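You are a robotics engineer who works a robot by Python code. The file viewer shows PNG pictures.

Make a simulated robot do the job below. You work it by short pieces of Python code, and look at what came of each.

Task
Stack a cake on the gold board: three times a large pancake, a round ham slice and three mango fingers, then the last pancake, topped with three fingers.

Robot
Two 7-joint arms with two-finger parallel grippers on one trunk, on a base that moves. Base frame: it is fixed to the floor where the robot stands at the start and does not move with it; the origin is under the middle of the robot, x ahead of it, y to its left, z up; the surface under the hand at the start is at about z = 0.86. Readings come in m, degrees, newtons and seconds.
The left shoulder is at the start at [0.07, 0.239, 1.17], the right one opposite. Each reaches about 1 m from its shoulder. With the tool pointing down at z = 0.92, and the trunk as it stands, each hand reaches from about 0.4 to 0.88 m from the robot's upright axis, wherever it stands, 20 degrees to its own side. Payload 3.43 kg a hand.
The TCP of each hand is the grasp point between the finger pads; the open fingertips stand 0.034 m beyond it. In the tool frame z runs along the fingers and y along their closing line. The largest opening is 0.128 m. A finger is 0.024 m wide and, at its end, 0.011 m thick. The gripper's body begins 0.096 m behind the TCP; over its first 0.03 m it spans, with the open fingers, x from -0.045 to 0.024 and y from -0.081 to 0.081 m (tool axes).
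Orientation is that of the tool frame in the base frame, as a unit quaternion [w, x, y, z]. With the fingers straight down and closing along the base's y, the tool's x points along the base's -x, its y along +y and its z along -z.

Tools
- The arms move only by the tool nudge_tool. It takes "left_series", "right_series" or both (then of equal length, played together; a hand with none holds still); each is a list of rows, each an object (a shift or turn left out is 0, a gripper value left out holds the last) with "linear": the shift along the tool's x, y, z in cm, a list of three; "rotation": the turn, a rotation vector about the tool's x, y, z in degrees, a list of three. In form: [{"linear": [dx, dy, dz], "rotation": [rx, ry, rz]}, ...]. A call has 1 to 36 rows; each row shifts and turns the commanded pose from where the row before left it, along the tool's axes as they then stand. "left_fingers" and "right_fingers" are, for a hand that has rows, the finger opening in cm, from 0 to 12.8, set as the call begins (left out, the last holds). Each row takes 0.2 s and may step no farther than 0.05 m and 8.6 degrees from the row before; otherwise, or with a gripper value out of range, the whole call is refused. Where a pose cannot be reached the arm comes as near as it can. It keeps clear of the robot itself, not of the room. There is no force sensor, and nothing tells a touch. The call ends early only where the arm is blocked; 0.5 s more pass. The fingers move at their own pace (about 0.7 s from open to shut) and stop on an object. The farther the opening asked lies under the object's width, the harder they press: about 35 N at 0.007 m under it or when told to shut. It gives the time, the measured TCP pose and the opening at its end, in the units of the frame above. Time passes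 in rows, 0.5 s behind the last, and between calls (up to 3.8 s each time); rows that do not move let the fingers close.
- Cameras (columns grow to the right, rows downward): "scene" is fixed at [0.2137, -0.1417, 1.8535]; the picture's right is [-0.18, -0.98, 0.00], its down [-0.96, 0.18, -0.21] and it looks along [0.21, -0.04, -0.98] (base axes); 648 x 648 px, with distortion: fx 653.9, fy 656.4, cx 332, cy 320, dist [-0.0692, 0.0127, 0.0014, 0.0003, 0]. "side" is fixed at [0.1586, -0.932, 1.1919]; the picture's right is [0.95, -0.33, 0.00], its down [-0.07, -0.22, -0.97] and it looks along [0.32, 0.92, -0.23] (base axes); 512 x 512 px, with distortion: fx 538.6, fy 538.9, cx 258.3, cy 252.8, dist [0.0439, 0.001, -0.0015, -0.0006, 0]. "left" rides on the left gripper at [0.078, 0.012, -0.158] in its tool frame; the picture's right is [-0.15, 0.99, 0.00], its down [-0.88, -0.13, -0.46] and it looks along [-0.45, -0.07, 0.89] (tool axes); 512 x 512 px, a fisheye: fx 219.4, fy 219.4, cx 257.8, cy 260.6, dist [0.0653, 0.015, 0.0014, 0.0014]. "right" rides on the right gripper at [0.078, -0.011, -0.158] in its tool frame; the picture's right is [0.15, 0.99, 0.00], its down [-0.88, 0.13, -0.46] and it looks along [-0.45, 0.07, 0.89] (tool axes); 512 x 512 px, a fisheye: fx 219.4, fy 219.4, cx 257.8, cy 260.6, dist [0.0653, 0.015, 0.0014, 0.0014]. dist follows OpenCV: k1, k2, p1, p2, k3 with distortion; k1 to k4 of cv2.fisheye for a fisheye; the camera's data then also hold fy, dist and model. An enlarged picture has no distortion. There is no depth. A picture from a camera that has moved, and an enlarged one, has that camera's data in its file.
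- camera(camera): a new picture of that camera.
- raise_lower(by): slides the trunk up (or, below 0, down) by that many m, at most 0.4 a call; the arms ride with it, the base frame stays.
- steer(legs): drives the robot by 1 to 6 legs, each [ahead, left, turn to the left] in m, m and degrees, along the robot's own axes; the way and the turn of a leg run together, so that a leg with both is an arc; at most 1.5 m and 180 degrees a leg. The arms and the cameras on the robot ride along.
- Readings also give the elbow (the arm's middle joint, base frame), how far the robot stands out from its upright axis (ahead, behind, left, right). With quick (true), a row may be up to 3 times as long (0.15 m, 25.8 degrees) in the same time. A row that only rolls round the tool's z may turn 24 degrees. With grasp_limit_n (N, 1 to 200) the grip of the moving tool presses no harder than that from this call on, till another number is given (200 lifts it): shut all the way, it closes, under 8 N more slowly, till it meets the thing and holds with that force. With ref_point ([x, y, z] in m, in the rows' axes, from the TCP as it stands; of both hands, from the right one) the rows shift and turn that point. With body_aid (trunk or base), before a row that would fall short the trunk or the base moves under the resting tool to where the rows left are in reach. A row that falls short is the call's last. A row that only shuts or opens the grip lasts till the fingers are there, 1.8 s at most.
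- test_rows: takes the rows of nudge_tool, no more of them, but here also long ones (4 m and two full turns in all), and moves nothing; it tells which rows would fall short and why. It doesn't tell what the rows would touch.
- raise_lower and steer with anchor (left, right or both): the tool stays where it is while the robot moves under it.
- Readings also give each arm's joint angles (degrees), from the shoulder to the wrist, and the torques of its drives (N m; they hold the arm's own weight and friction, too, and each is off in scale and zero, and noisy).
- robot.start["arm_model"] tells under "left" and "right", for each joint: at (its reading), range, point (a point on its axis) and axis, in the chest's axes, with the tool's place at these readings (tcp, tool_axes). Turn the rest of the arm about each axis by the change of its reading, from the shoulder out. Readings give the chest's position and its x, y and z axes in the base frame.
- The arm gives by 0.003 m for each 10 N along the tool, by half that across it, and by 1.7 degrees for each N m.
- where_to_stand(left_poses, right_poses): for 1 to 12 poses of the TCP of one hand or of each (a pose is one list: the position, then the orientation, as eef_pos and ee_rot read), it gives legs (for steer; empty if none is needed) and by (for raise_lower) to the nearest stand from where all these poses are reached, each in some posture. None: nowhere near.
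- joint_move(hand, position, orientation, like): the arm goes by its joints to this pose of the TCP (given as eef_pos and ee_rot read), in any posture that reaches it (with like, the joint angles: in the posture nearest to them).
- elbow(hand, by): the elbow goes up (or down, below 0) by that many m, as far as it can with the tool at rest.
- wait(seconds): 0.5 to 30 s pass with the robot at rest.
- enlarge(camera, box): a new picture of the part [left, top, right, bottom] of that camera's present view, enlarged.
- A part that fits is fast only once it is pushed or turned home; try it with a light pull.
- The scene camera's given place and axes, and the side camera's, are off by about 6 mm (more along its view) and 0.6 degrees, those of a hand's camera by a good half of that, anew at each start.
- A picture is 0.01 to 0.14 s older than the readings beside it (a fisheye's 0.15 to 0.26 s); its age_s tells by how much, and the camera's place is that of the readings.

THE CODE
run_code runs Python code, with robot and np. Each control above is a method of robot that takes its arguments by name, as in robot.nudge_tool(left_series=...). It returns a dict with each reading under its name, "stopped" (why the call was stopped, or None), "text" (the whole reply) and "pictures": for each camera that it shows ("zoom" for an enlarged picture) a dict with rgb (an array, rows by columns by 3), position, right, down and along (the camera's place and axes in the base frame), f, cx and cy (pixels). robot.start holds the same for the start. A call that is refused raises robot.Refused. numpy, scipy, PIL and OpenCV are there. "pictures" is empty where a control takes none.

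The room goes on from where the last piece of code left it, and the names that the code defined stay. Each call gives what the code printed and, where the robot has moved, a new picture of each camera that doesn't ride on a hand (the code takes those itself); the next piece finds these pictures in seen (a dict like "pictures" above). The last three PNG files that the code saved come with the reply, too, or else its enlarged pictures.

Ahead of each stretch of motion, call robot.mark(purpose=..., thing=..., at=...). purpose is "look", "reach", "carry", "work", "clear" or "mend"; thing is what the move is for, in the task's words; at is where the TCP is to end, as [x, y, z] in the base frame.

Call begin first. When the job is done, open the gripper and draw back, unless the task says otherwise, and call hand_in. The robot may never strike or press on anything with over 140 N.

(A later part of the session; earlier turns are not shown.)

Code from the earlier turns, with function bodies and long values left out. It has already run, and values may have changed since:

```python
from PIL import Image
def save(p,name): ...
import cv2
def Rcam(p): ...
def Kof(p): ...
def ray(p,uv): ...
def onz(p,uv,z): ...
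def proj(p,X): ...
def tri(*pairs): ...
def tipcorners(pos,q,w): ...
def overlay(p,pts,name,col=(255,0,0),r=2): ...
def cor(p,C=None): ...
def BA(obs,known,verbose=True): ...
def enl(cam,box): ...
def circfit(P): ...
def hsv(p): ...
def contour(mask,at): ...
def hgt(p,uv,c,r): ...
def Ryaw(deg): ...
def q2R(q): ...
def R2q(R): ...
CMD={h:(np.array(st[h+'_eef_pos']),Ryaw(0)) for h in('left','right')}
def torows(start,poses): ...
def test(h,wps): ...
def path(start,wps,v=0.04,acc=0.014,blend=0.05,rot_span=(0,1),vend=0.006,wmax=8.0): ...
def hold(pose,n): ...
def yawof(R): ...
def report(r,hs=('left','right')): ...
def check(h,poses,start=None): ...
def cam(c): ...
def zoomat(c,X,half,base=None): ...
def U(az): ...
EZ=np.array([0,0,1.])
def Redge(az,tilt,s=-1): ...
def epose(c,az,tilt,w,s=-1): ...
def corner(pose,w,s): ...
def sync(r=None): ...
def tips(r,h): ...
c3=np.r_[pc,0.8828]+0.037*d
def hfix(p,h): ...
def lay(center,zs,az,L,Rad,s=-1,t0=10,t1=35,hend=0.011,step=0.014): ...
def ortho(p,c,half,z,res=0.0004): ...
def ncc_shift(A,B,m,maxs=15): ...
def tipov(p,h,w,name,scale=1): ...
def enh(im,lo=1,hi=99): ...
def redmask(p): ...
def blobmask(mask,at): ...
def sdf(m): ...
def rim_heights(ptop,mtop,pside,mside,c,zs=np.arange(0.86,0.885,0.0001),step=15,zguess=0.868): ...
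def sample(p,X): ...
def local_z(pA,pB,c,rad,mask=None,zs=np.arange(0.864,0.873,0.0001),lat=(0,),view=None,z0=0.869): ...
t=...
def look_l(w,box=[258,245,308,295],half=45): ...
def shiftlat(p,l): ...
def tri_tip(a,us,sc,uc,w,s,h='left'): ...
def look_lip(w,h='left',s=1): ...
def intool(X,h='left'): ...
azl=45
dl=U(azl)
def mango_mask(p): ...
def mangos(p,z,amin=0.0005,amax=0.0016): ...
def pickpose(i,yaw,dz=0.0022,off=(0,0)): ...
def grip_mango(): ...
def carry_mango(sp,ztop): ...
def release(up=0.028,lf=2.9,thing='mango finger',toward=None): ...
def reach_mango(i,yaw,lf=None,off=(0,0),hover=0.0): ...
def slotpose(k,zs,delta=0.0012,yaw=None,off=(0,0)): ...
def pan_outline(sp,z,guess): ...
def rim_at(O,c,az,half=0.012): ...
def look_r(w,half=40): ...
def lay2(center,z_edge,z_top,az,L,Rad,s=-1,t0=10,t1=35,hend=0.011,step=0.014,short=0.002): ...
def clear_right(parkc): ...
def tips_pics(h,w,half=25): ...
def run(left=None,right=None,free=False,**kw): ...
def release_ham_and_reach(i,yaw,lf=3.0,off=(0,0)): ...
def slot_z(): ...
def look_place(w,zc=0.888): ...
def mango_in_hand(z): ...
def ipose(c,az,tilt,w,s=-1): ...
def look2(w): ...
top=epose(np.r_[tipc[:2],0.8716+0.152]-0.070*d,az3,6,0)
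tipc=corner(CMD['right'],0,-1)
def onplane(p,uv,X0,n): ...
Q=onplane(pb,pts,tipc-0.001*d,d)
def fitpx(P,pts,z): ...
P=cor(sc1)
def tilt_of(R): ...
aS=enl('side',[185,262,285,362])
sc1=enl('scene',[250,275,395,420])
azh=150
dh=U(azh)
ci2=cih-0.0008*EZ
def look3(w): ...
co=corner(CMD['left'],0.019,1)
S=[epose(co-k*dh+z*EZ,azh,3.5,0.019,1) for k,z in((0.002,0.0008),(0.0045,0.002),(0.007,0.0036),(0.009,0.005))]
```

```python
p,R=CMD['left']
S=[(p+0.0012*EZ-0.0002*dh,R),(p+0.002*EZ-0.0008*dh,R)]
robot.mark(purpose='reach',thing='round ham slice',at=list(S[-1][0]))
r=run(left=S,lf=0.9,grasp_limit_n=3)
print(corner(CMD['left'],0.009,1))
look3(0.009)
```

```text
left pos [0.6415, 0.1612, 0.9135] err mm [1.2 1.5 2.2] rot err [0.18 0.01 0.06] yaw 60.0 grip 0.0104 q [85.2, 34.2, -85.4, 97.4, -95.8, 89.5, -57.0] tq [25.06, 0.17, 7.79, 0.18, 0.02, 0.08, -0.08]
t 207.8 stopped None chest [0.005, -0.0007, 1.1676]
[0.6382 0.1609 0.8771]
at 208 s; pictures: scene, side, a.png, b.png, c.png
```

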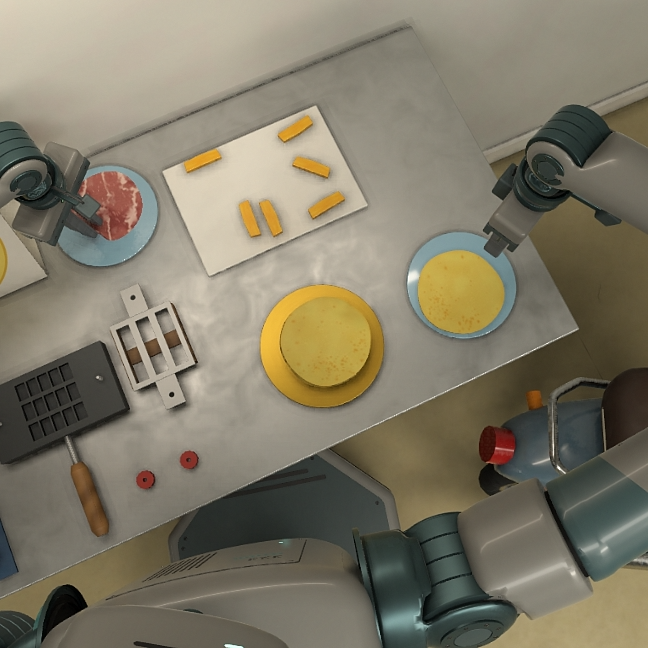

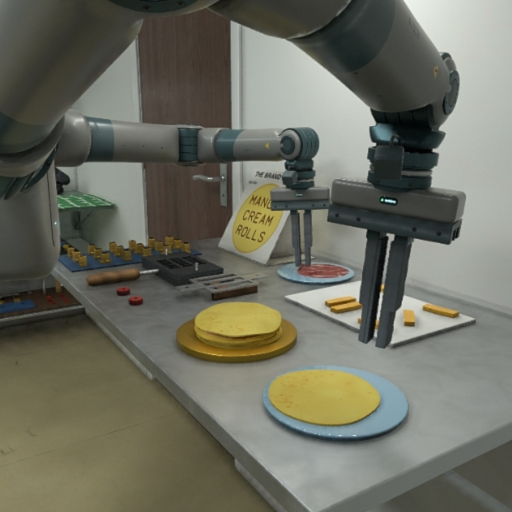

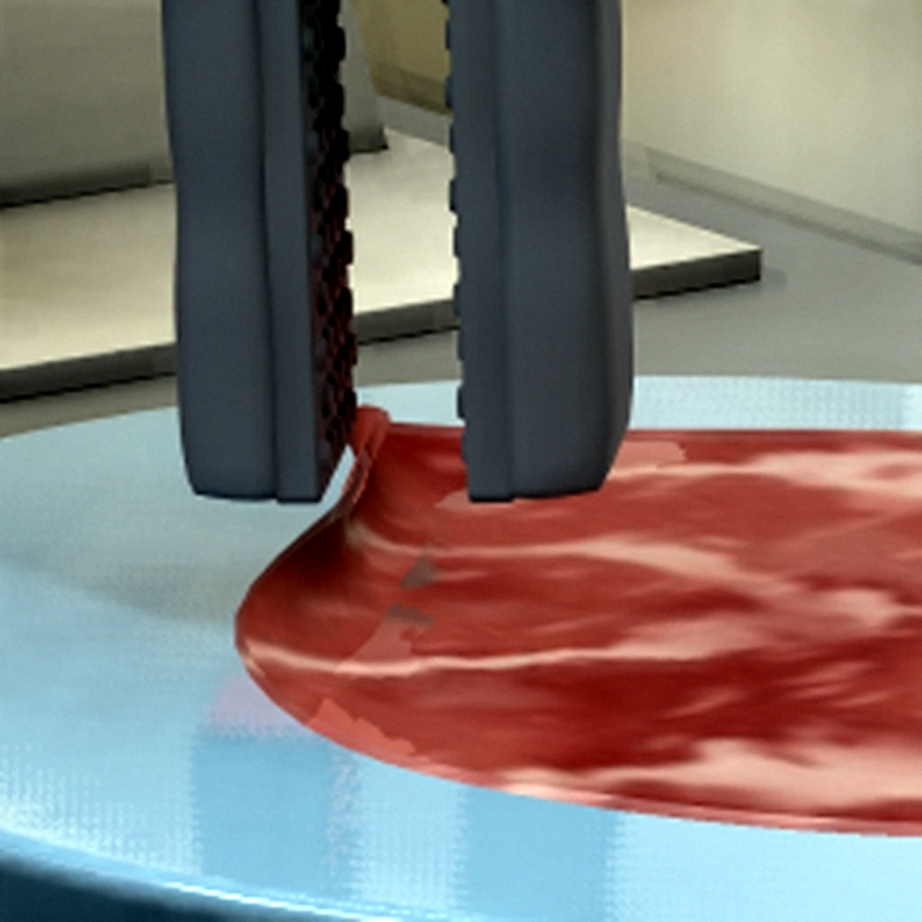

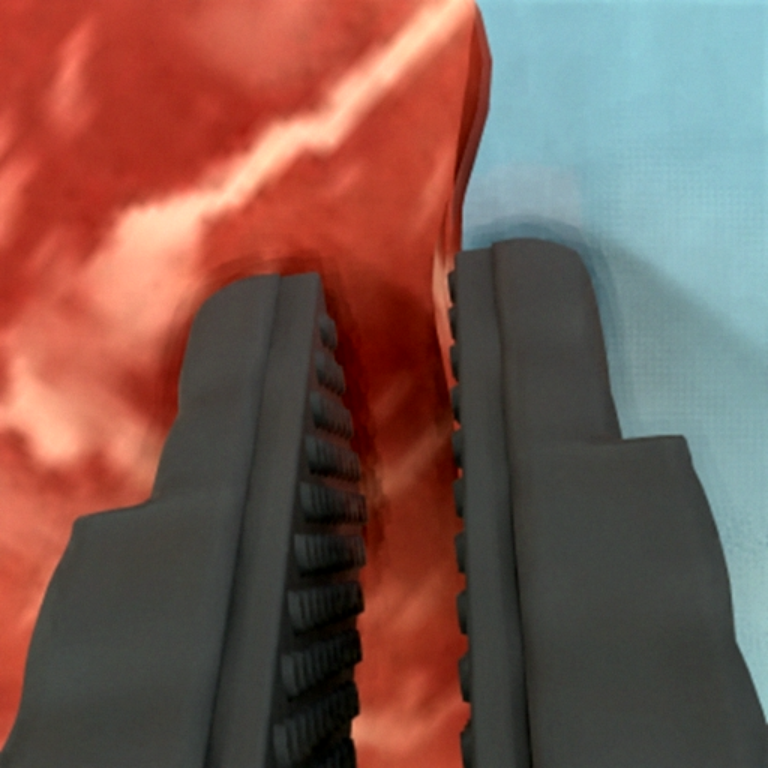

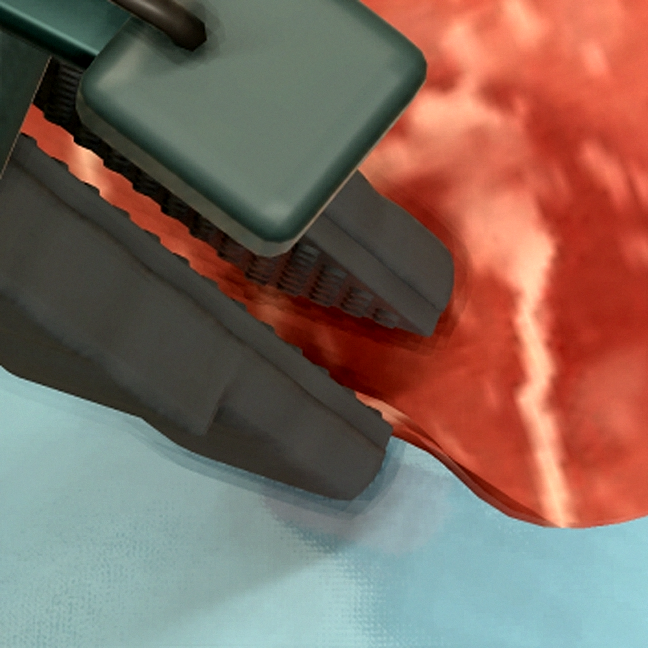

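```python
p,R=CMD['left']
S=[(p-0.0015*EZ+0.0005*dh,R),(p-0.004*EZ+0.0008*dh,R),(p-0.0062*EZ+0.0008*dh,R),(p-0.0074*EZ+0.0008*dh,R)]
robot.mark(purpose='reach',thing='round ham slice',at=list(S[-1][0]))
r=run(left=S)
print(corner(CMD['left'],0.009,1))
look3(0.009)
```

```text
left pos [0.6376, 0.1619, 0.9062] err mm [-2.   1.8  2.3] rot err [0.18 0.01 0.06] yaw 60.0 grip 0.0104 q [84.6, 34.4, -85.7, 97.7, -96.3, 89.0, -56.9] tq [24.57, -2.45, 6.97, -0.62, -0.06, -0.24, 0.03]
t 209.1 stopped None chest [0.005, -0.0006, 1.1676]
[0.6375 0.1613 0.8697]
at 209 s; pictures: scene, side, a.png, b.png, c.png
```

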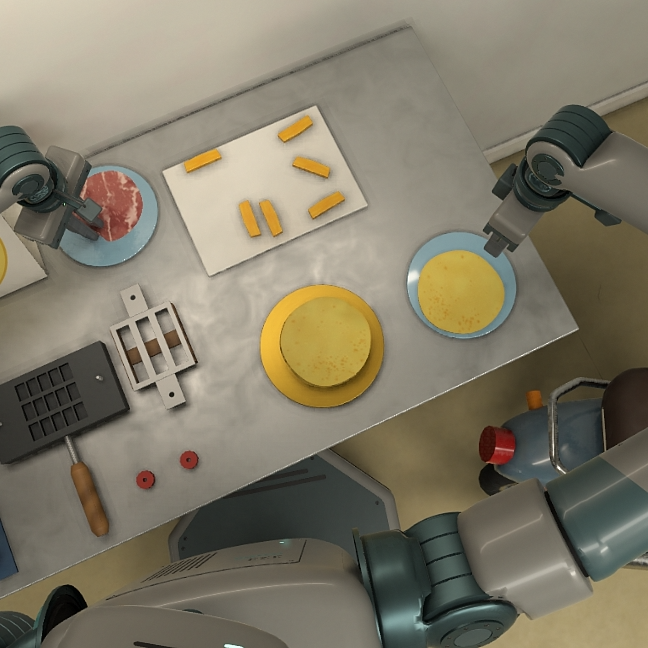

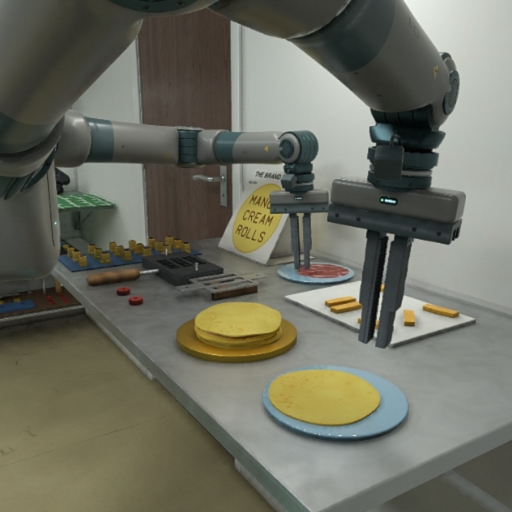

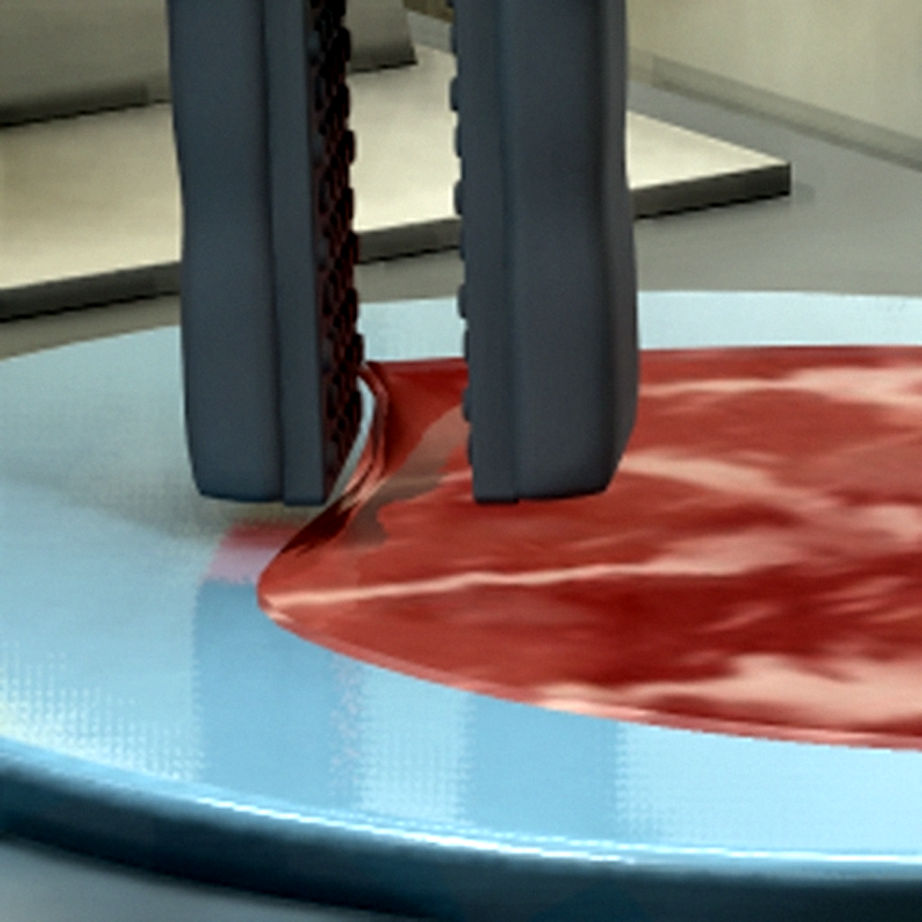

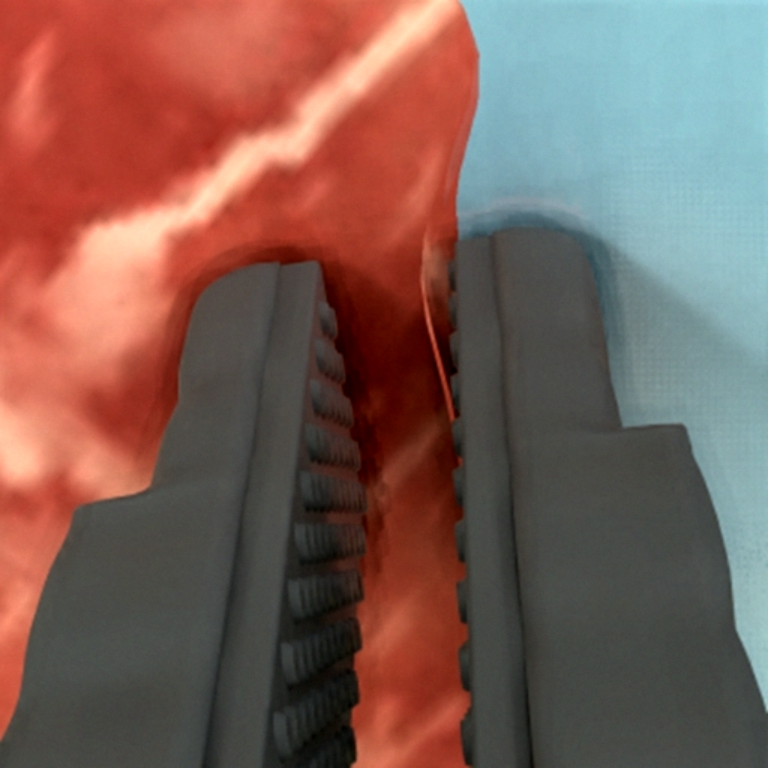

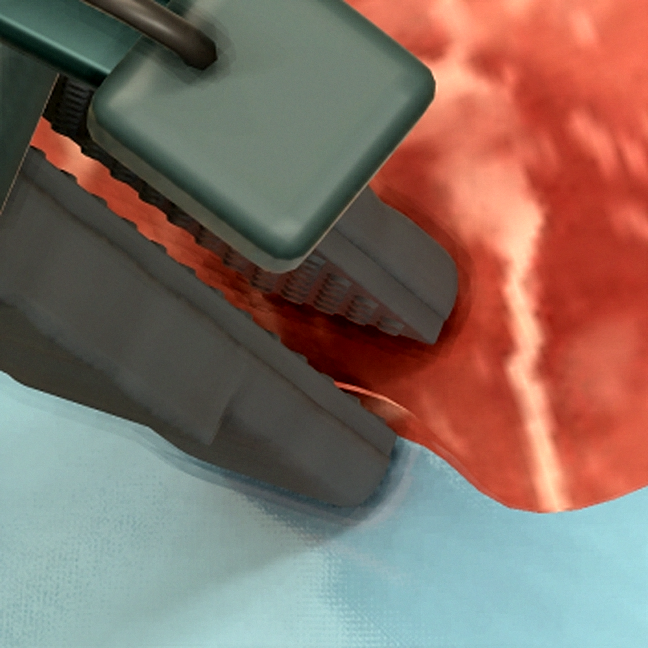

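```python
p,R=CMD['left']
robot.mark(purpose='reach',thing='round ham slice',at=list(p-0.0013*EZ))
r=run(left=[(p-0.0013*EZ,R)],quiet=True)
r=run(left=hold(CMD['left'],1),lf=0,grasp_limit_n=6)
look3(0.002)
```

```text
left pos [0.6387, 0.1625, 0.9031] err mm [-0.9  2.4  0.5] rot err [ 0.1  -0.3   0.07] yaw 60.0 grip 0.0017 q [84.4, 34.5, -85.7, 97.9, -96.8, 88.7, -56.8] tq [23.64, 0.9, 6.86, -0.61, -0.1, -0.04, 0.04]
t 211.2 stopped None chest [0.005, -0.0006, 1.1676]
at 211 s; pictures: scene, side, a.png, b.png, c.png
```

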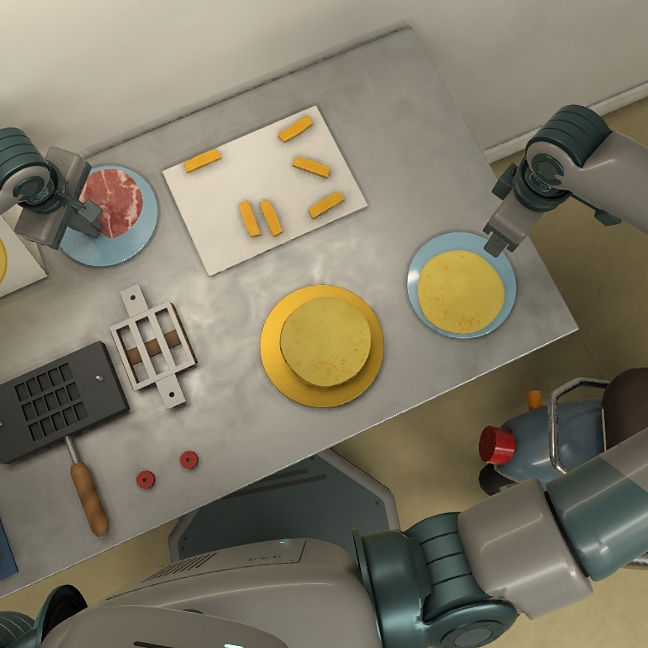

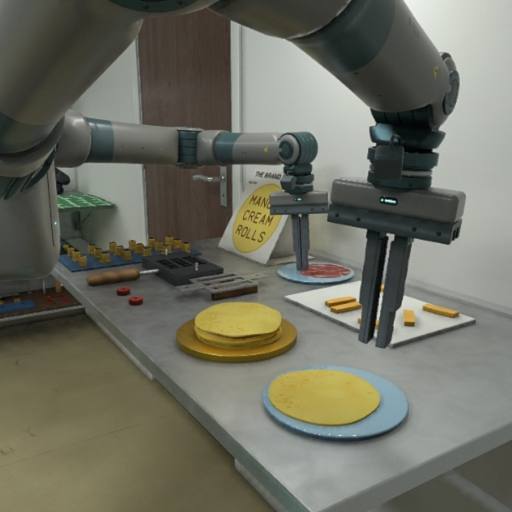

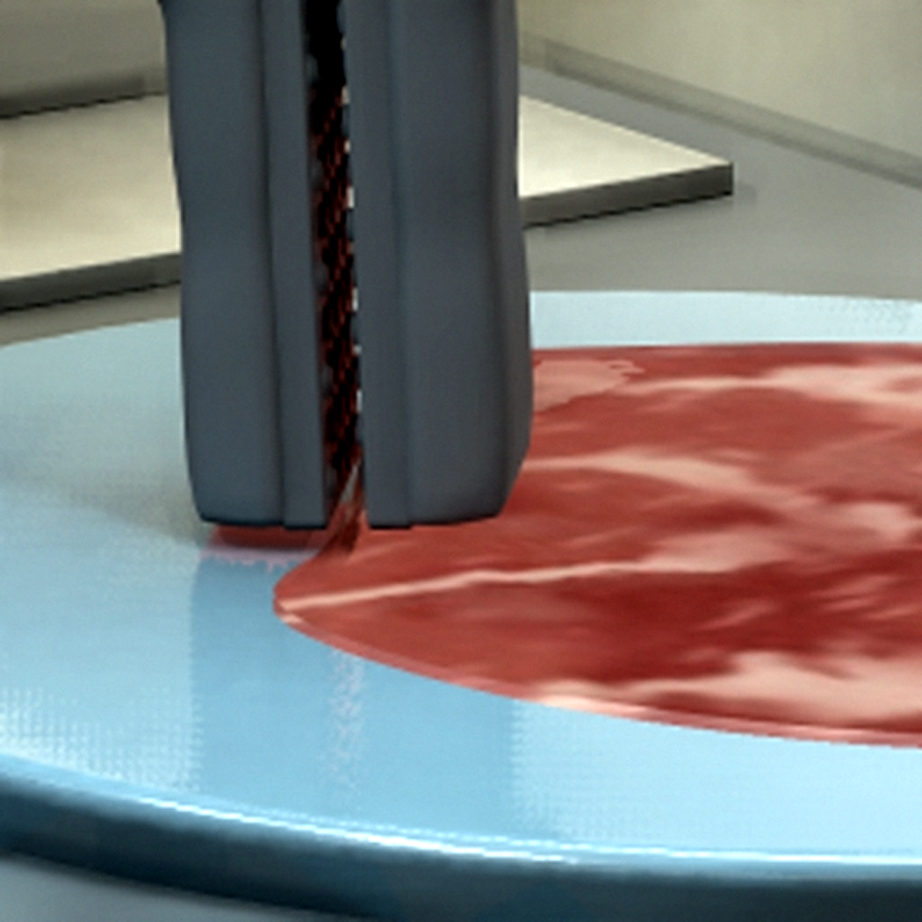

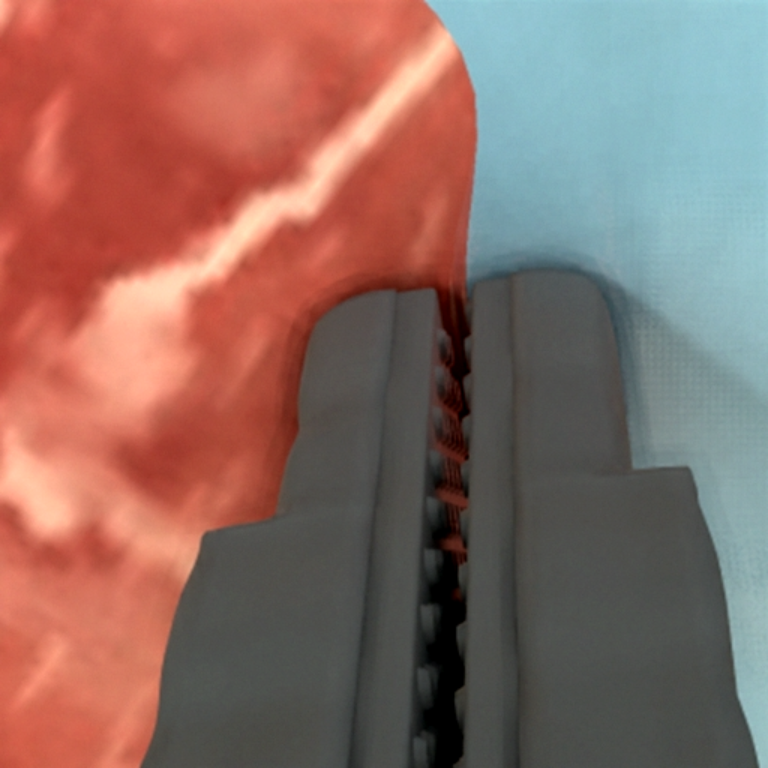

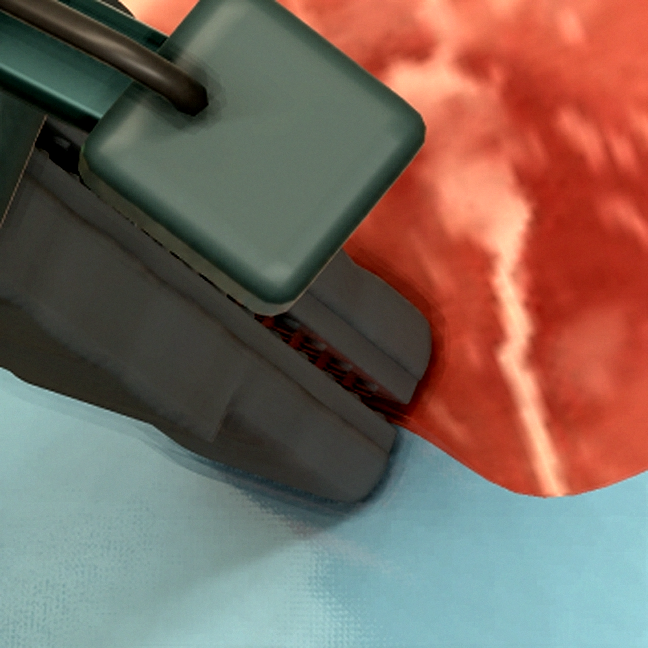

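```python
sP=cor(seen['scene'])
Wl=onz(sP,np.array([(120,141),(240,92),(400,27)],float),0.86); print(Wl)
t=Wl[2]-Wl[0]; nW=np.array([-t[1],t[0],0]); nW/=np.linalg.norm(nW); nW*=np.sign(nW[0]); print(nW,Wl@nW)
p=CMD['left'][0]; tipc=corner(CMD['left'],0,1)
top=epose(np.r_[tipc[:2],0.868+0.142]-0.055*dh,azh,6,0,1)
def bodymax(q): return max((q[0]+q[1]@np.array([x,y,z]))@nW for x in(-0.045,0.024) for y in(-0.081,0.081) for z in(-0.096,-0.13))
print(bodymax(CMD['left']),bodymax(top),(top[0]+top[1]@np.array([0.1,0.012,-0.158]))@nW)
```

```text
Traceback (most recent call last):
  File "code117", line 1, in <module>
    sP=cor(seen['scene'])
  File "code7", line 9, in cor
    c=(C or CORR)[p['cam']]; R=Rcam(p); q=dict(p)
                  ~^^^^^^^
KeyError: 'cam'
at 211 s; pictures: none, as the robot has not moved
```

```python
sP=cor(cam('scene'))
Wl=onz(sP,np.array([(120,141),(240,92),(400,27)],float),0.86); print(Wl)
t=Wl[2]-Wl[0]; nW=np.array([-t[1],t[0],0]); nW/=np.linalg.norm(nW); nW*=np.sign(nW[0]); print(nW,Wl@nW)
p=CMD['left'][0]; tipc=corner(CMD['left'],0,1)
top=epose(np.r_[tipc[:2],0.868+0.142]-0.055*dh,azh,6,0,1)
def bodymax(q): return max((q[0]+q[1]@np.array([x,y,z]))@nW for x in(-0.045,0.024) for y in(-0.081,0.081) for z in(-0.096,-0.13))
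print(bodymax(CMD['left']),bodymax(top),(top[0]+top[1]@np.array([0.1,0.012,-0.158]))@nW)
```

```text
[[ 0.7916  0.1025  0.86  ]
 [ 0.8412 -0.1089  0.86  ]
 [ 0.914  -0.4033  0.86  ]]
[0.972  0.2352 0.    ] [0.7935 0.792  0.7935]
0.7446939361617797 0.7802165981972103 0.6085478351336675
at 211 s; pictures: none, as the robot has not moved
```

```python
top=epose(np.r_[tipc[:2],0.868+0.145]-0.038*dh,azh,6,0,1); print(bodymax(top))
T=path(CMD['left'],[p+0.05*EZ-0.014*dh,top],v=0.022,acc=0.005)
assert check('left',T)
robot.mark(purpose='carry',thing='round ham slice',at=list(top[0]))
r=run(left=T)
tipc=corner(CMD['left'],0,1); print(tipc)
b=zoomat('side',tipc-0.07*EZ,50); save(b,'a.png')
b2=zoomat('scene',tipc-0.07*EZ,70); save(b2,'b.png')
```

```text
0.7679062182496196
left 11 every row is in reach
left pos [0.6718, 0.1434, 1.0488] err mm [0.5 1.5 2. ] rot err [ 0.12  0.09 -0.04] yaw 60.0 grip 0.0017 q [95.3, 30.0, -80.0, 89.5, -88.7, 97.5, -60.1] tq [25.82, 0.18, 7.42, -1.65, -0.03, 0.14, 0.08]
t 214.0 stopped None chest [0.0051, -0.0008, 1.1676]
[0.6743 0.1401 1.013 ]
at 214 s; pictures: scene, side, a.png, b.png
```

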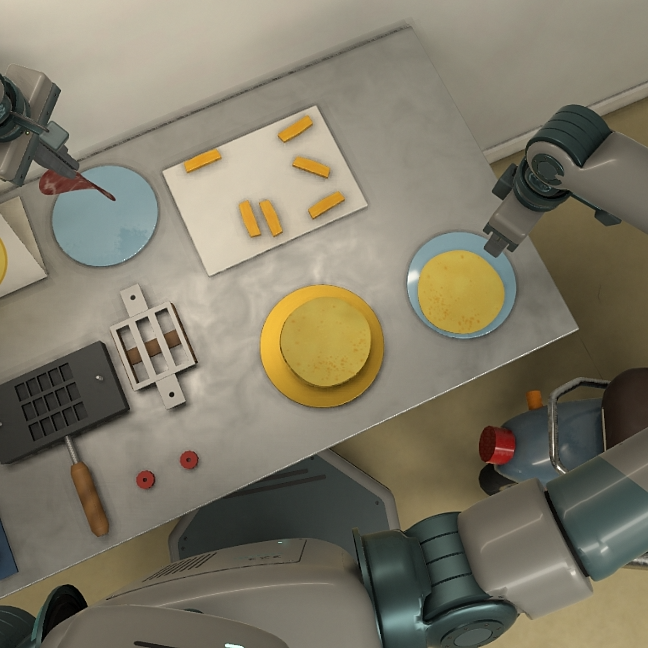

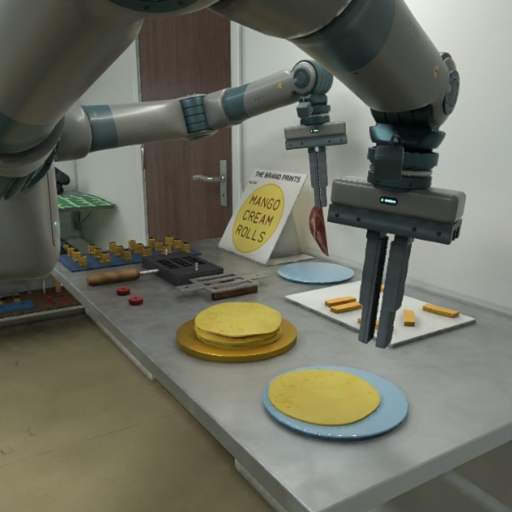

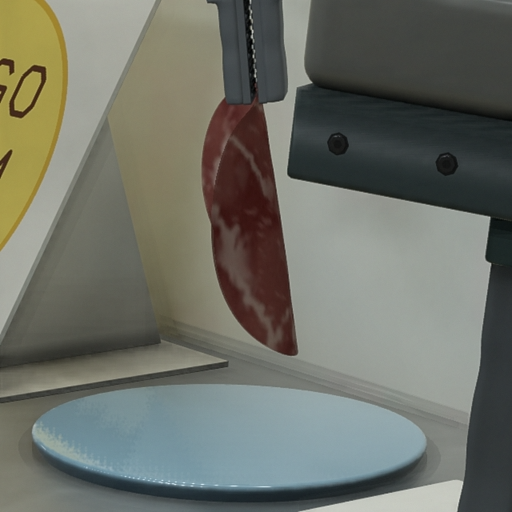

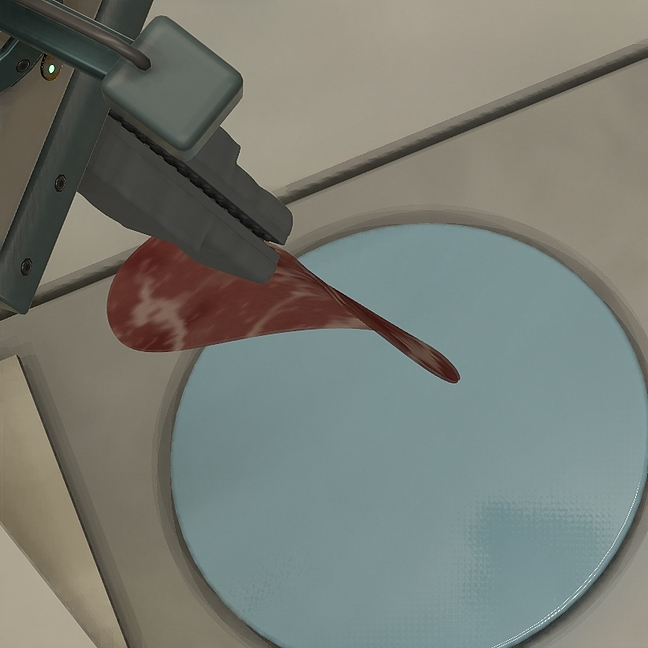

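```python
pb=shiftlat(cor(b),-0.0012)
Q=onplane(pb,[(294,354)],tipc,U(60)); print(Q-tipc,(Q-tipc)@dh)
aS=enl('side',[185,262,285,362]); sc1=enl('scene',[250,275,395,420]); P=cor(sc1)
c3=fitpx(P,[(139,285),(539,290),(338,97),(335,495),(195,160),(478,435),(200,432),(480,152)],0.896); print(c3)
for a_,rr in((0,0),(225,0.05),(225,0.03),(45,0.05),(270,0.04),(180,0.04)):
    print(a_,rr,local_z(P,cor(aS),c3[0]+rr*U(a_)[:2],0.013,lat=(-0.0016,),zs=np.arange(0.89,0.904,0.0002),z0=0.898))
print(azl,dl)
```

```text
Traceback (most recent call last):
  File "code120", line 2, in <module>
    Q=onplane(pb,[(294,354)],tipc,U(60)); print(Q-tipc,(Q-tipc)@dh)
  File "code98", line 4, in onplane
    t=((X0-o)@n)/(v@n); return o+v*t[:,None]
                                   ~^^^^^^^^
IndexError: invalid index to scalar variable.
at 214 s; pictures: none, as the robot has not moved
```

```python
Q=onplane(pb,[(294,354),(254,103)],tipc,U(60)); print(Q-tipc,(Q-tipc)@dh)
aS=enl('side',[185,262,285,362]); sc1=enl('scene',[250,275,395,420]); P=cor(sc1)
c3=fitpx(P,[(139,285),(539,290),(338,97),(335,495),(195,160),(478,435),(200,432),(480,152)],0.896); print(c3)
for a_,rr in((0,0),(225,0.05),(225,0.03),(45,0.05),(270,0.04),(180,0.04)):
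    print(a_,rr,local_z(P,cor(aS),c3[0]+rr*U(a_)[:2],0.013,lat=(-0.0016,),zs=np.arange(0.89,0.904,0.0002),z0=0.898))
print(azl,dl); save(sc1,'a.png')
```

```text
[[ 0.0161 -0.0093 -0.1123]
 [-0.0015  0.0008 -0.0018]] [-0.0186  0.0017]
(array([ 0.3881, -0.1695]), np.float64(0.06652177847683043), np.float64(0.00116952316254898))
0 0 (0.943, 0.8978, -0.0016)
225 0.05 (0.547, 0.8956, -0.0016)
225 0.03 (0.915, 0.8994, -0.0016)
45 0.05 (0.958, 0.899, -0.0016)
270 0.04 (0.69, 0.899, -0.0016)
180 0.04 (0.748, 0.8988, -0.0016)
45 [0.7071 0.7071 0.    ]
at 218 s; pictures: a.png
```

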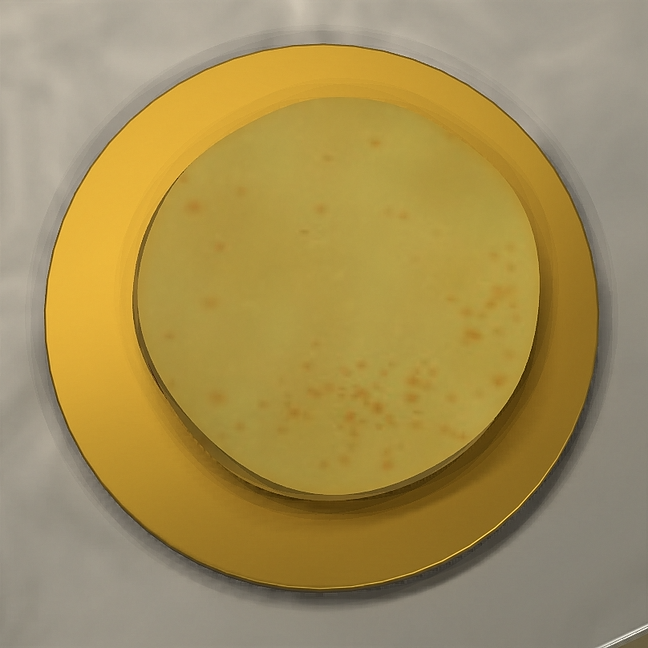

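```python
ch3=np.array([0.388,-0.168]); Ah=np.r_[ch3,0.8945]-0.060*dl
pre=epose(Ah+0.008*dl+0.123*EZ,azl,3,0,1)
p=CMD['left'][0]; w1=pre[0]+0.016*EZ; w0=p+(w1-p)*0.35; w0[2]=w1[2]
T=path(CMD['left'],[w0,w1,pre],v=0.035,acc=0.008,vend=0.004,blend=0.04,rot_span=(0.05,0.9))
print(len(T)); assert check('left',T)
robot.mark(purpose='carry',thing='round ham slice',at=list(pre[0]))
r=run(left=T)
tipc=corner(CMD['left'],0,1); print(tipc)
b=zoomat('side',tipc-0.075*EZ,65); save(b,'a.png')
b2=enl('scene',[250,275,415,440]); save(b2,'b.png')
```

```text
23
left 23 every row is in reach
left pos [0.3509, -0.2023, 1.0512] err mm [-1.6  1.2 -0.3] rot err [-0.    0.25 -0.08] yaw -45.0 grip 0.0017 q [98.9, -11.5, -79.0, 103.7, -78.4, 93.9, -108.2] tq [19.33, 0.28, 6.85, -3.39, -0.14, -0.04, -0.06]
t 223.2 stopped None chest [0.0043, -0.0042, 1.1722]
[ 0.3512 -0.2048  1.0175]
at 223 s; pictures: scene, side, a.png, b.png
```

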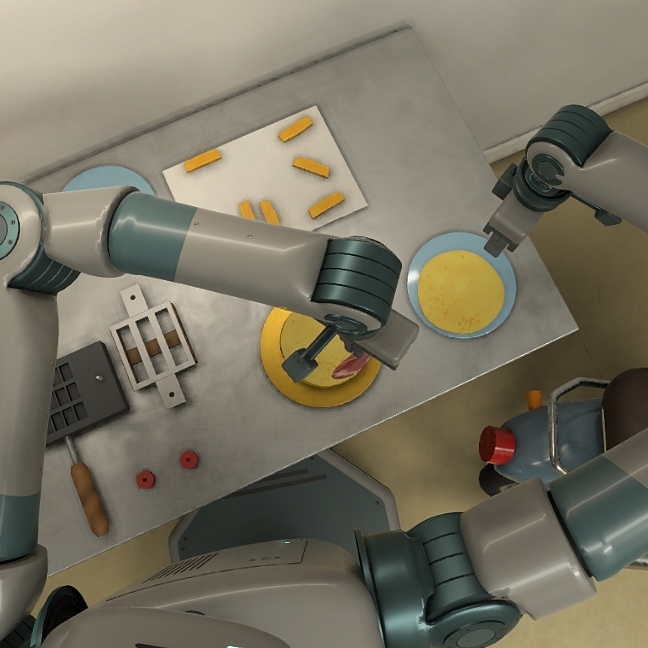

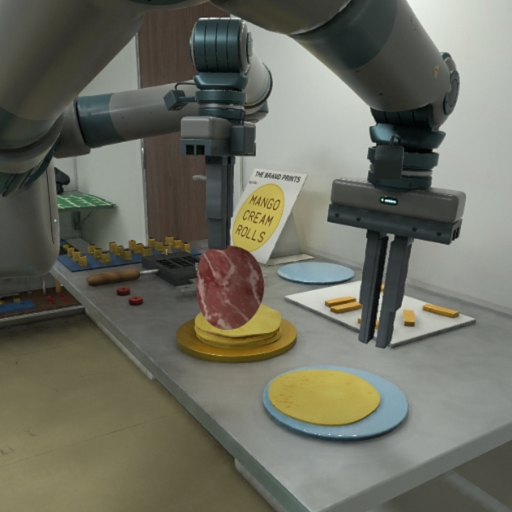

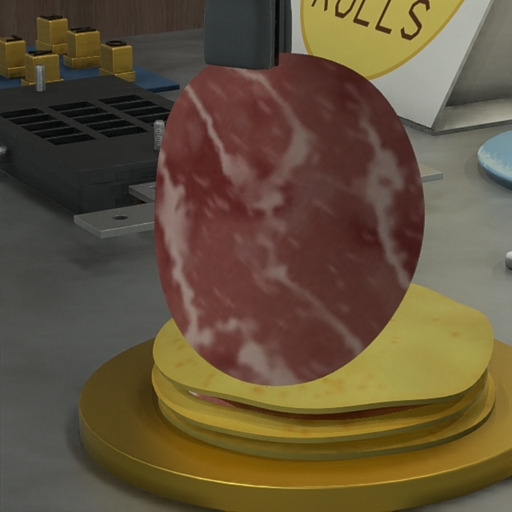

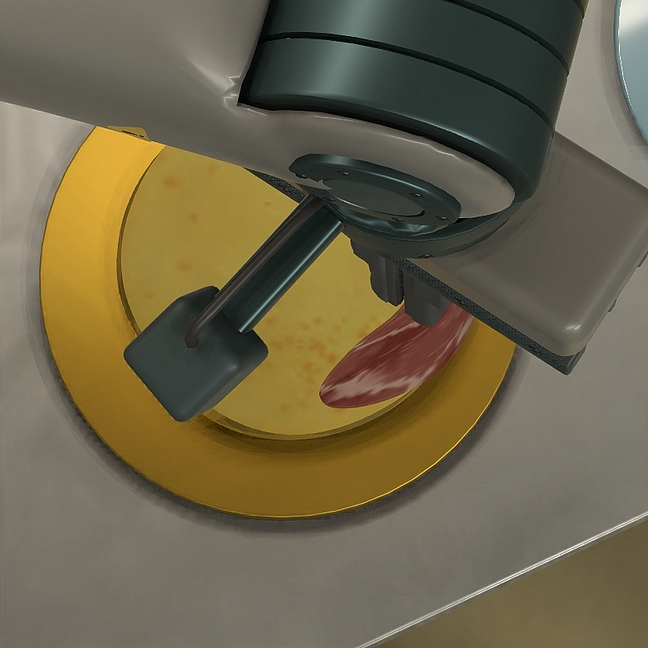

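```python
b=zoomat('side',tipc-0.075*EZ,45); Image.fromarray(cv2.resize(enh(b['rgb']),None,fx=1.6,fy=1.6)).save('a.png')
b2=enl('scene',[325,342,378,395]); Image.fromarray(enh(b2['rgb'])).save('b.png')
hh=cam('left'); z=zoomat('left',tipc-0.09*EZ,90,hh); save(z,'c.png')
```

```text
at 225 s; pictures: a.png, b.png, c.png
```

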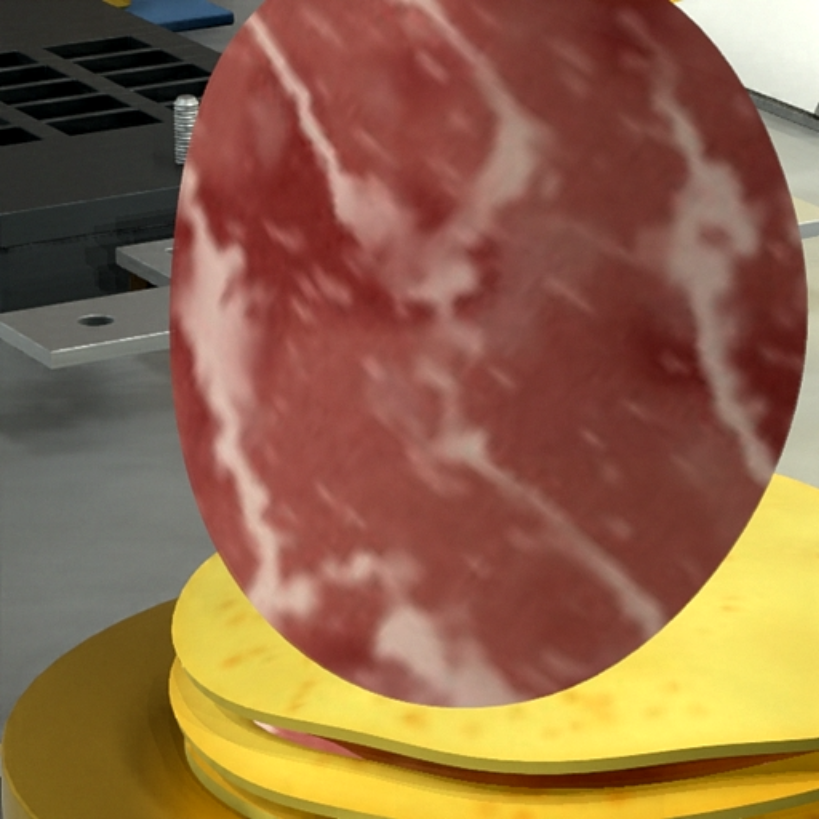

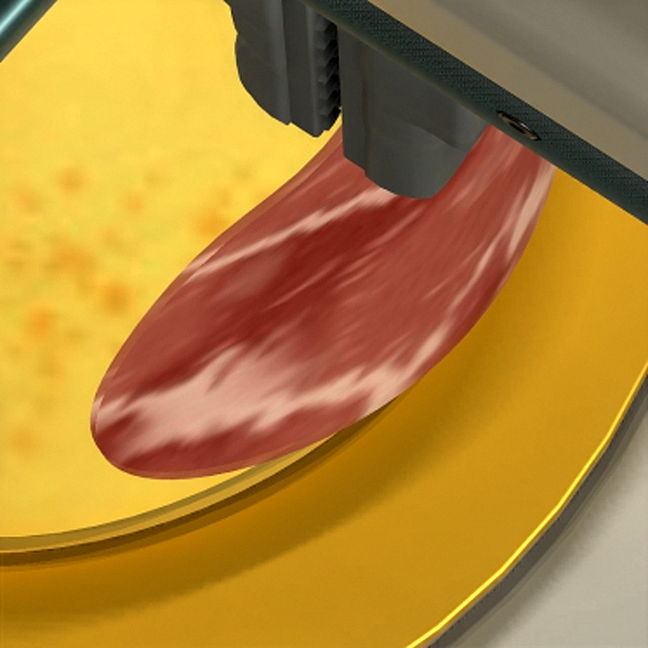

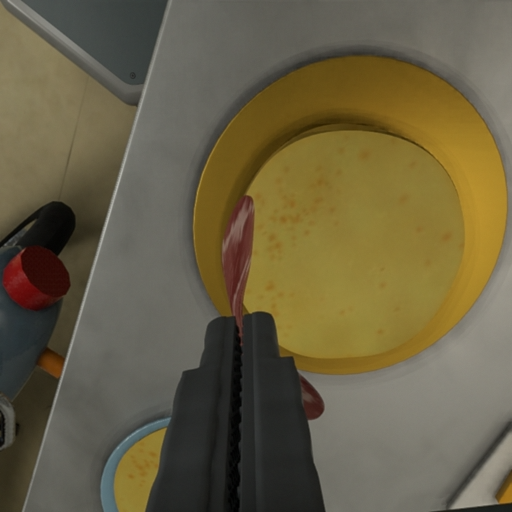

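```python
pb=shiftlat(cor(b),-0.0016); ps=cor(b2); latl=U(135)
for us,uc in(((262,612),(385,403)),((185,190),(96,420)),((490,705),(548,190)),((252,15),(187,272))):
    X=tri((pb,(np.array(us)+0.5)/1.6-0.5),(ps,uc)); v=X[0]-tipc; print(X,'along',(v@dl).round(4),'lat',(v@latl).round(4),'z',v[2].round(4))
Q=onplane(pb,(np.array([(808,300),(170,320),(465,707)])+0.5)/1.6-0.5,tipc,dl); print((Q-tipc)@latl)
```

```text
(array([ 0.3272, -0.2024,  0.9112]), [0.0002, 0.0002]) along -0.0153 lat 0.0186 z -0.1063
(array([ 0.3241, -0.1668,  0.9726]), [0.0003, 0.0003]) along 0.0077 lat 0.046 z -0.0449
(array([ 0.3538, -0.2283,  0.9007]), [0.0041, 0.0041]) along -0.0149 lat -0.0185 z -0.1168
(array([ 0.3336, -0.1784,  1.004 ]), [0.0002, 0.0002]) along 0.0062 lat 0.0311 z -0.0135
[-0.0715  0.0443 -0.0101]
at 225 s; pictures: none, as the robot has not moved
```

```python
KH=[(0.013,0.1225,0.006,3.5),(0.0165,0.1195,0.0112,4),(0.019,0.114,0.012,5.5),(0.027,0.107,0.012,9),(0.038,0.097,0.012,13),(0.051,0.083,0.012,17.5),
    (0.064,0.069,0.012,22),(0.078,0.054,0.012,26),(0.091,0.039,0.012,29.5),(0.102,0.026,0.012,32.5),(0.1085,0.0175,0.012,34.3),(0.111,0.014,0.012,35)]
LH=[epose(Ah+u*dl+h_*EZ+l*latl,azl,t,0,1) for u,h_,l,t in KH]
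assert check('left',LH)
robot.mark(purpose='carry',thing='round ham slice',at=list(LH[-1][0]))
r=run(left=LH[:6])
aS=enl('side',[175,235,300,360]); Image.fromarray(cv2.resize(aS['rgb'],None,fx=1.5,fy=1.5)).save('a.png'); sc1=enl('scene',[250,275,395,420]); save(sc1,'b.png')
hh=cam('left'); z=zoomat('left',np.r_[ch3,0.9],90,hh); save(z,'c.png')
```

```text
left 12 every row is in reach
left pos [0.3792, -0.1564, 1.0097] err mm [-1.2  2.2 -0.2] rot err [-0.21 -0.08 -0.06] yaw -45.0 grip 0.0017 q [87.8, 1.4, -77.5, 110.2, -80.5, 86.4, -115.7] tq [22.24, -0.73, 6.61, -0.99, 0.08, -0.03, -0.02]
t 226.7 stopped None chest [0.0045, -0.0037, 1.1723]
at 227 s; pictures: scene, side, a.png, b.png, c.png
```

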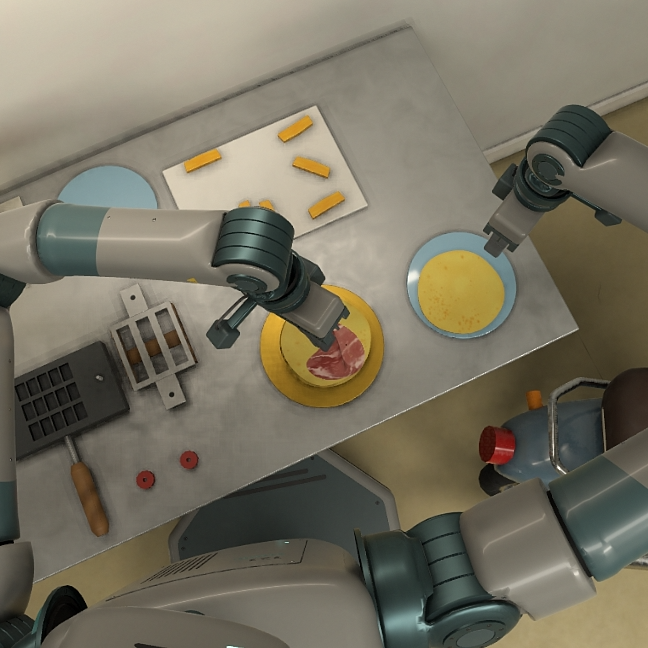

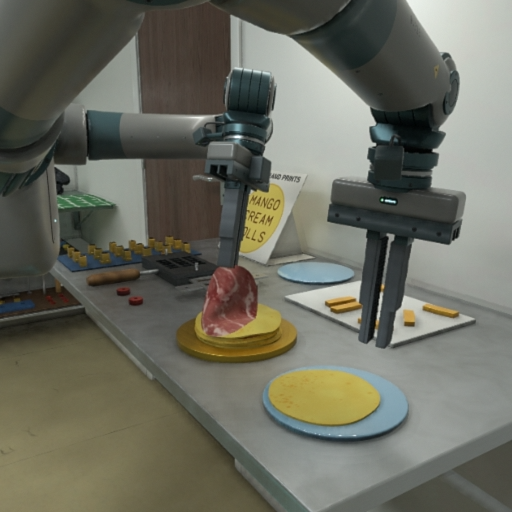

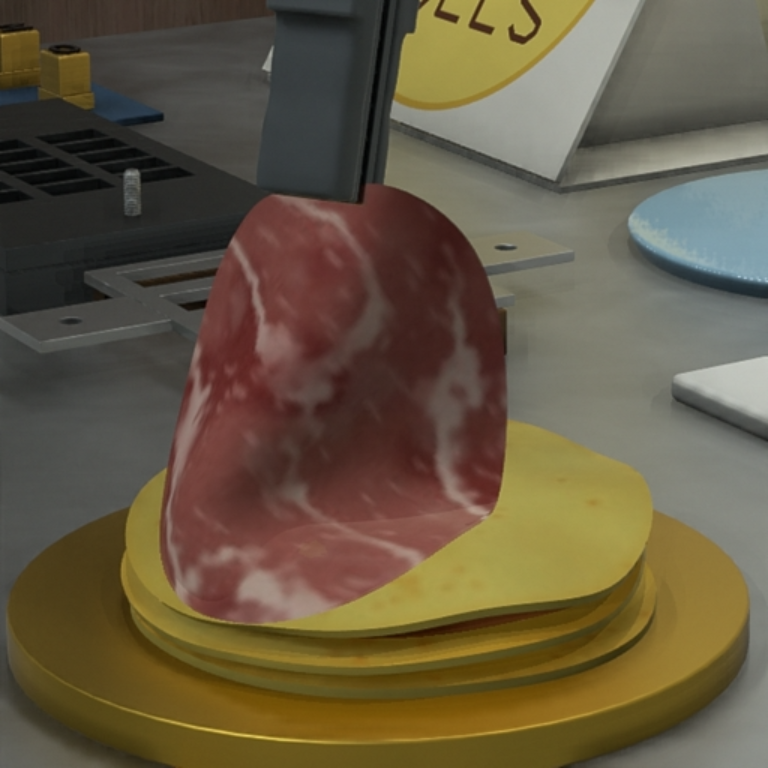

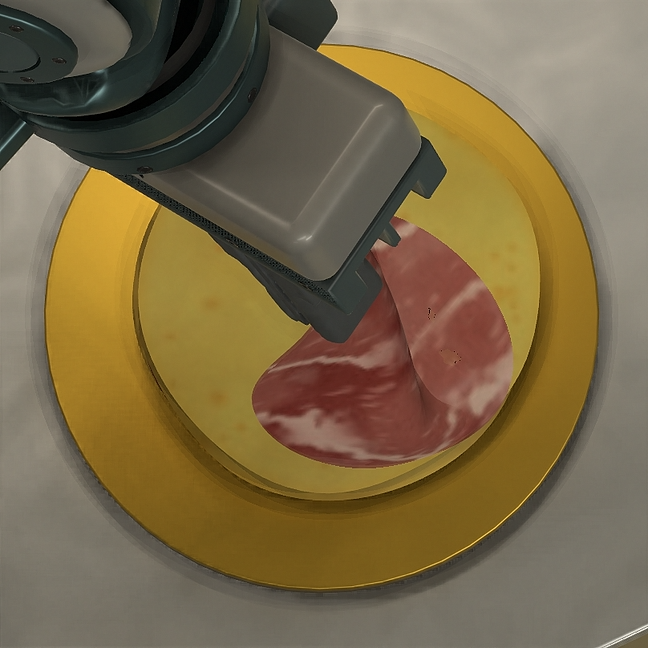

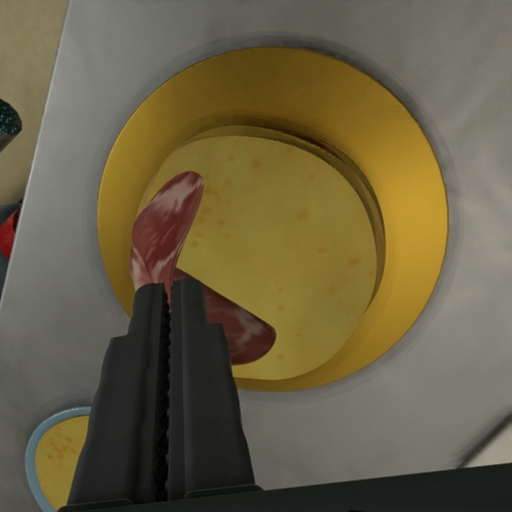

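```python
S=[epose(Ah+u*dl+h_*EZ+l*latl,azl,t,0,1) for u,h_,l,t in[(0.058,0.084,0.011,19),(0.066,0.085,0.009,21),(0.071,0.085,0.008,22.5)]]
assert check('left',S)
robot.mark(purpose='carry',thing='round ham slice',at=list(LH[-1][0]))
r=run(left=S)
def look4():
    global aS,sc1
    aS=enl('side',[175,235,300,360]); Image.fromarray(cv2.resize(aS['rgb'],None,fx=1.5,fy=1.5)).save('a.png'); sc1=enl('scene',[250,275,395,420]); save(sc1,'b.png')
    hh=cam('left'); z=zoomat('left',np.r_[ch3,0.9],90,hh); save(z,'c.png')
look4()
```

```text
left 3 every row is in reach
left pos [0.3987, -0.1432, 1.011] err mm [-0.6  2.2  0.1] rot err [ 0.2  -0.18 -0.08] yaw -45.0 grip 0.0017 q [85.3, 5.3, -75.5, 108.8, -78.5, 85.6, -121.0] tq [21.64, -1.27, 7.51, -0.99, 0.19, -0.18, 0.0]
t 228.1 stopped None chest [0.0036, -0.0023, 1.1722]
at 229 s; pictures: scene, side, a.png, b.png, c.png
```

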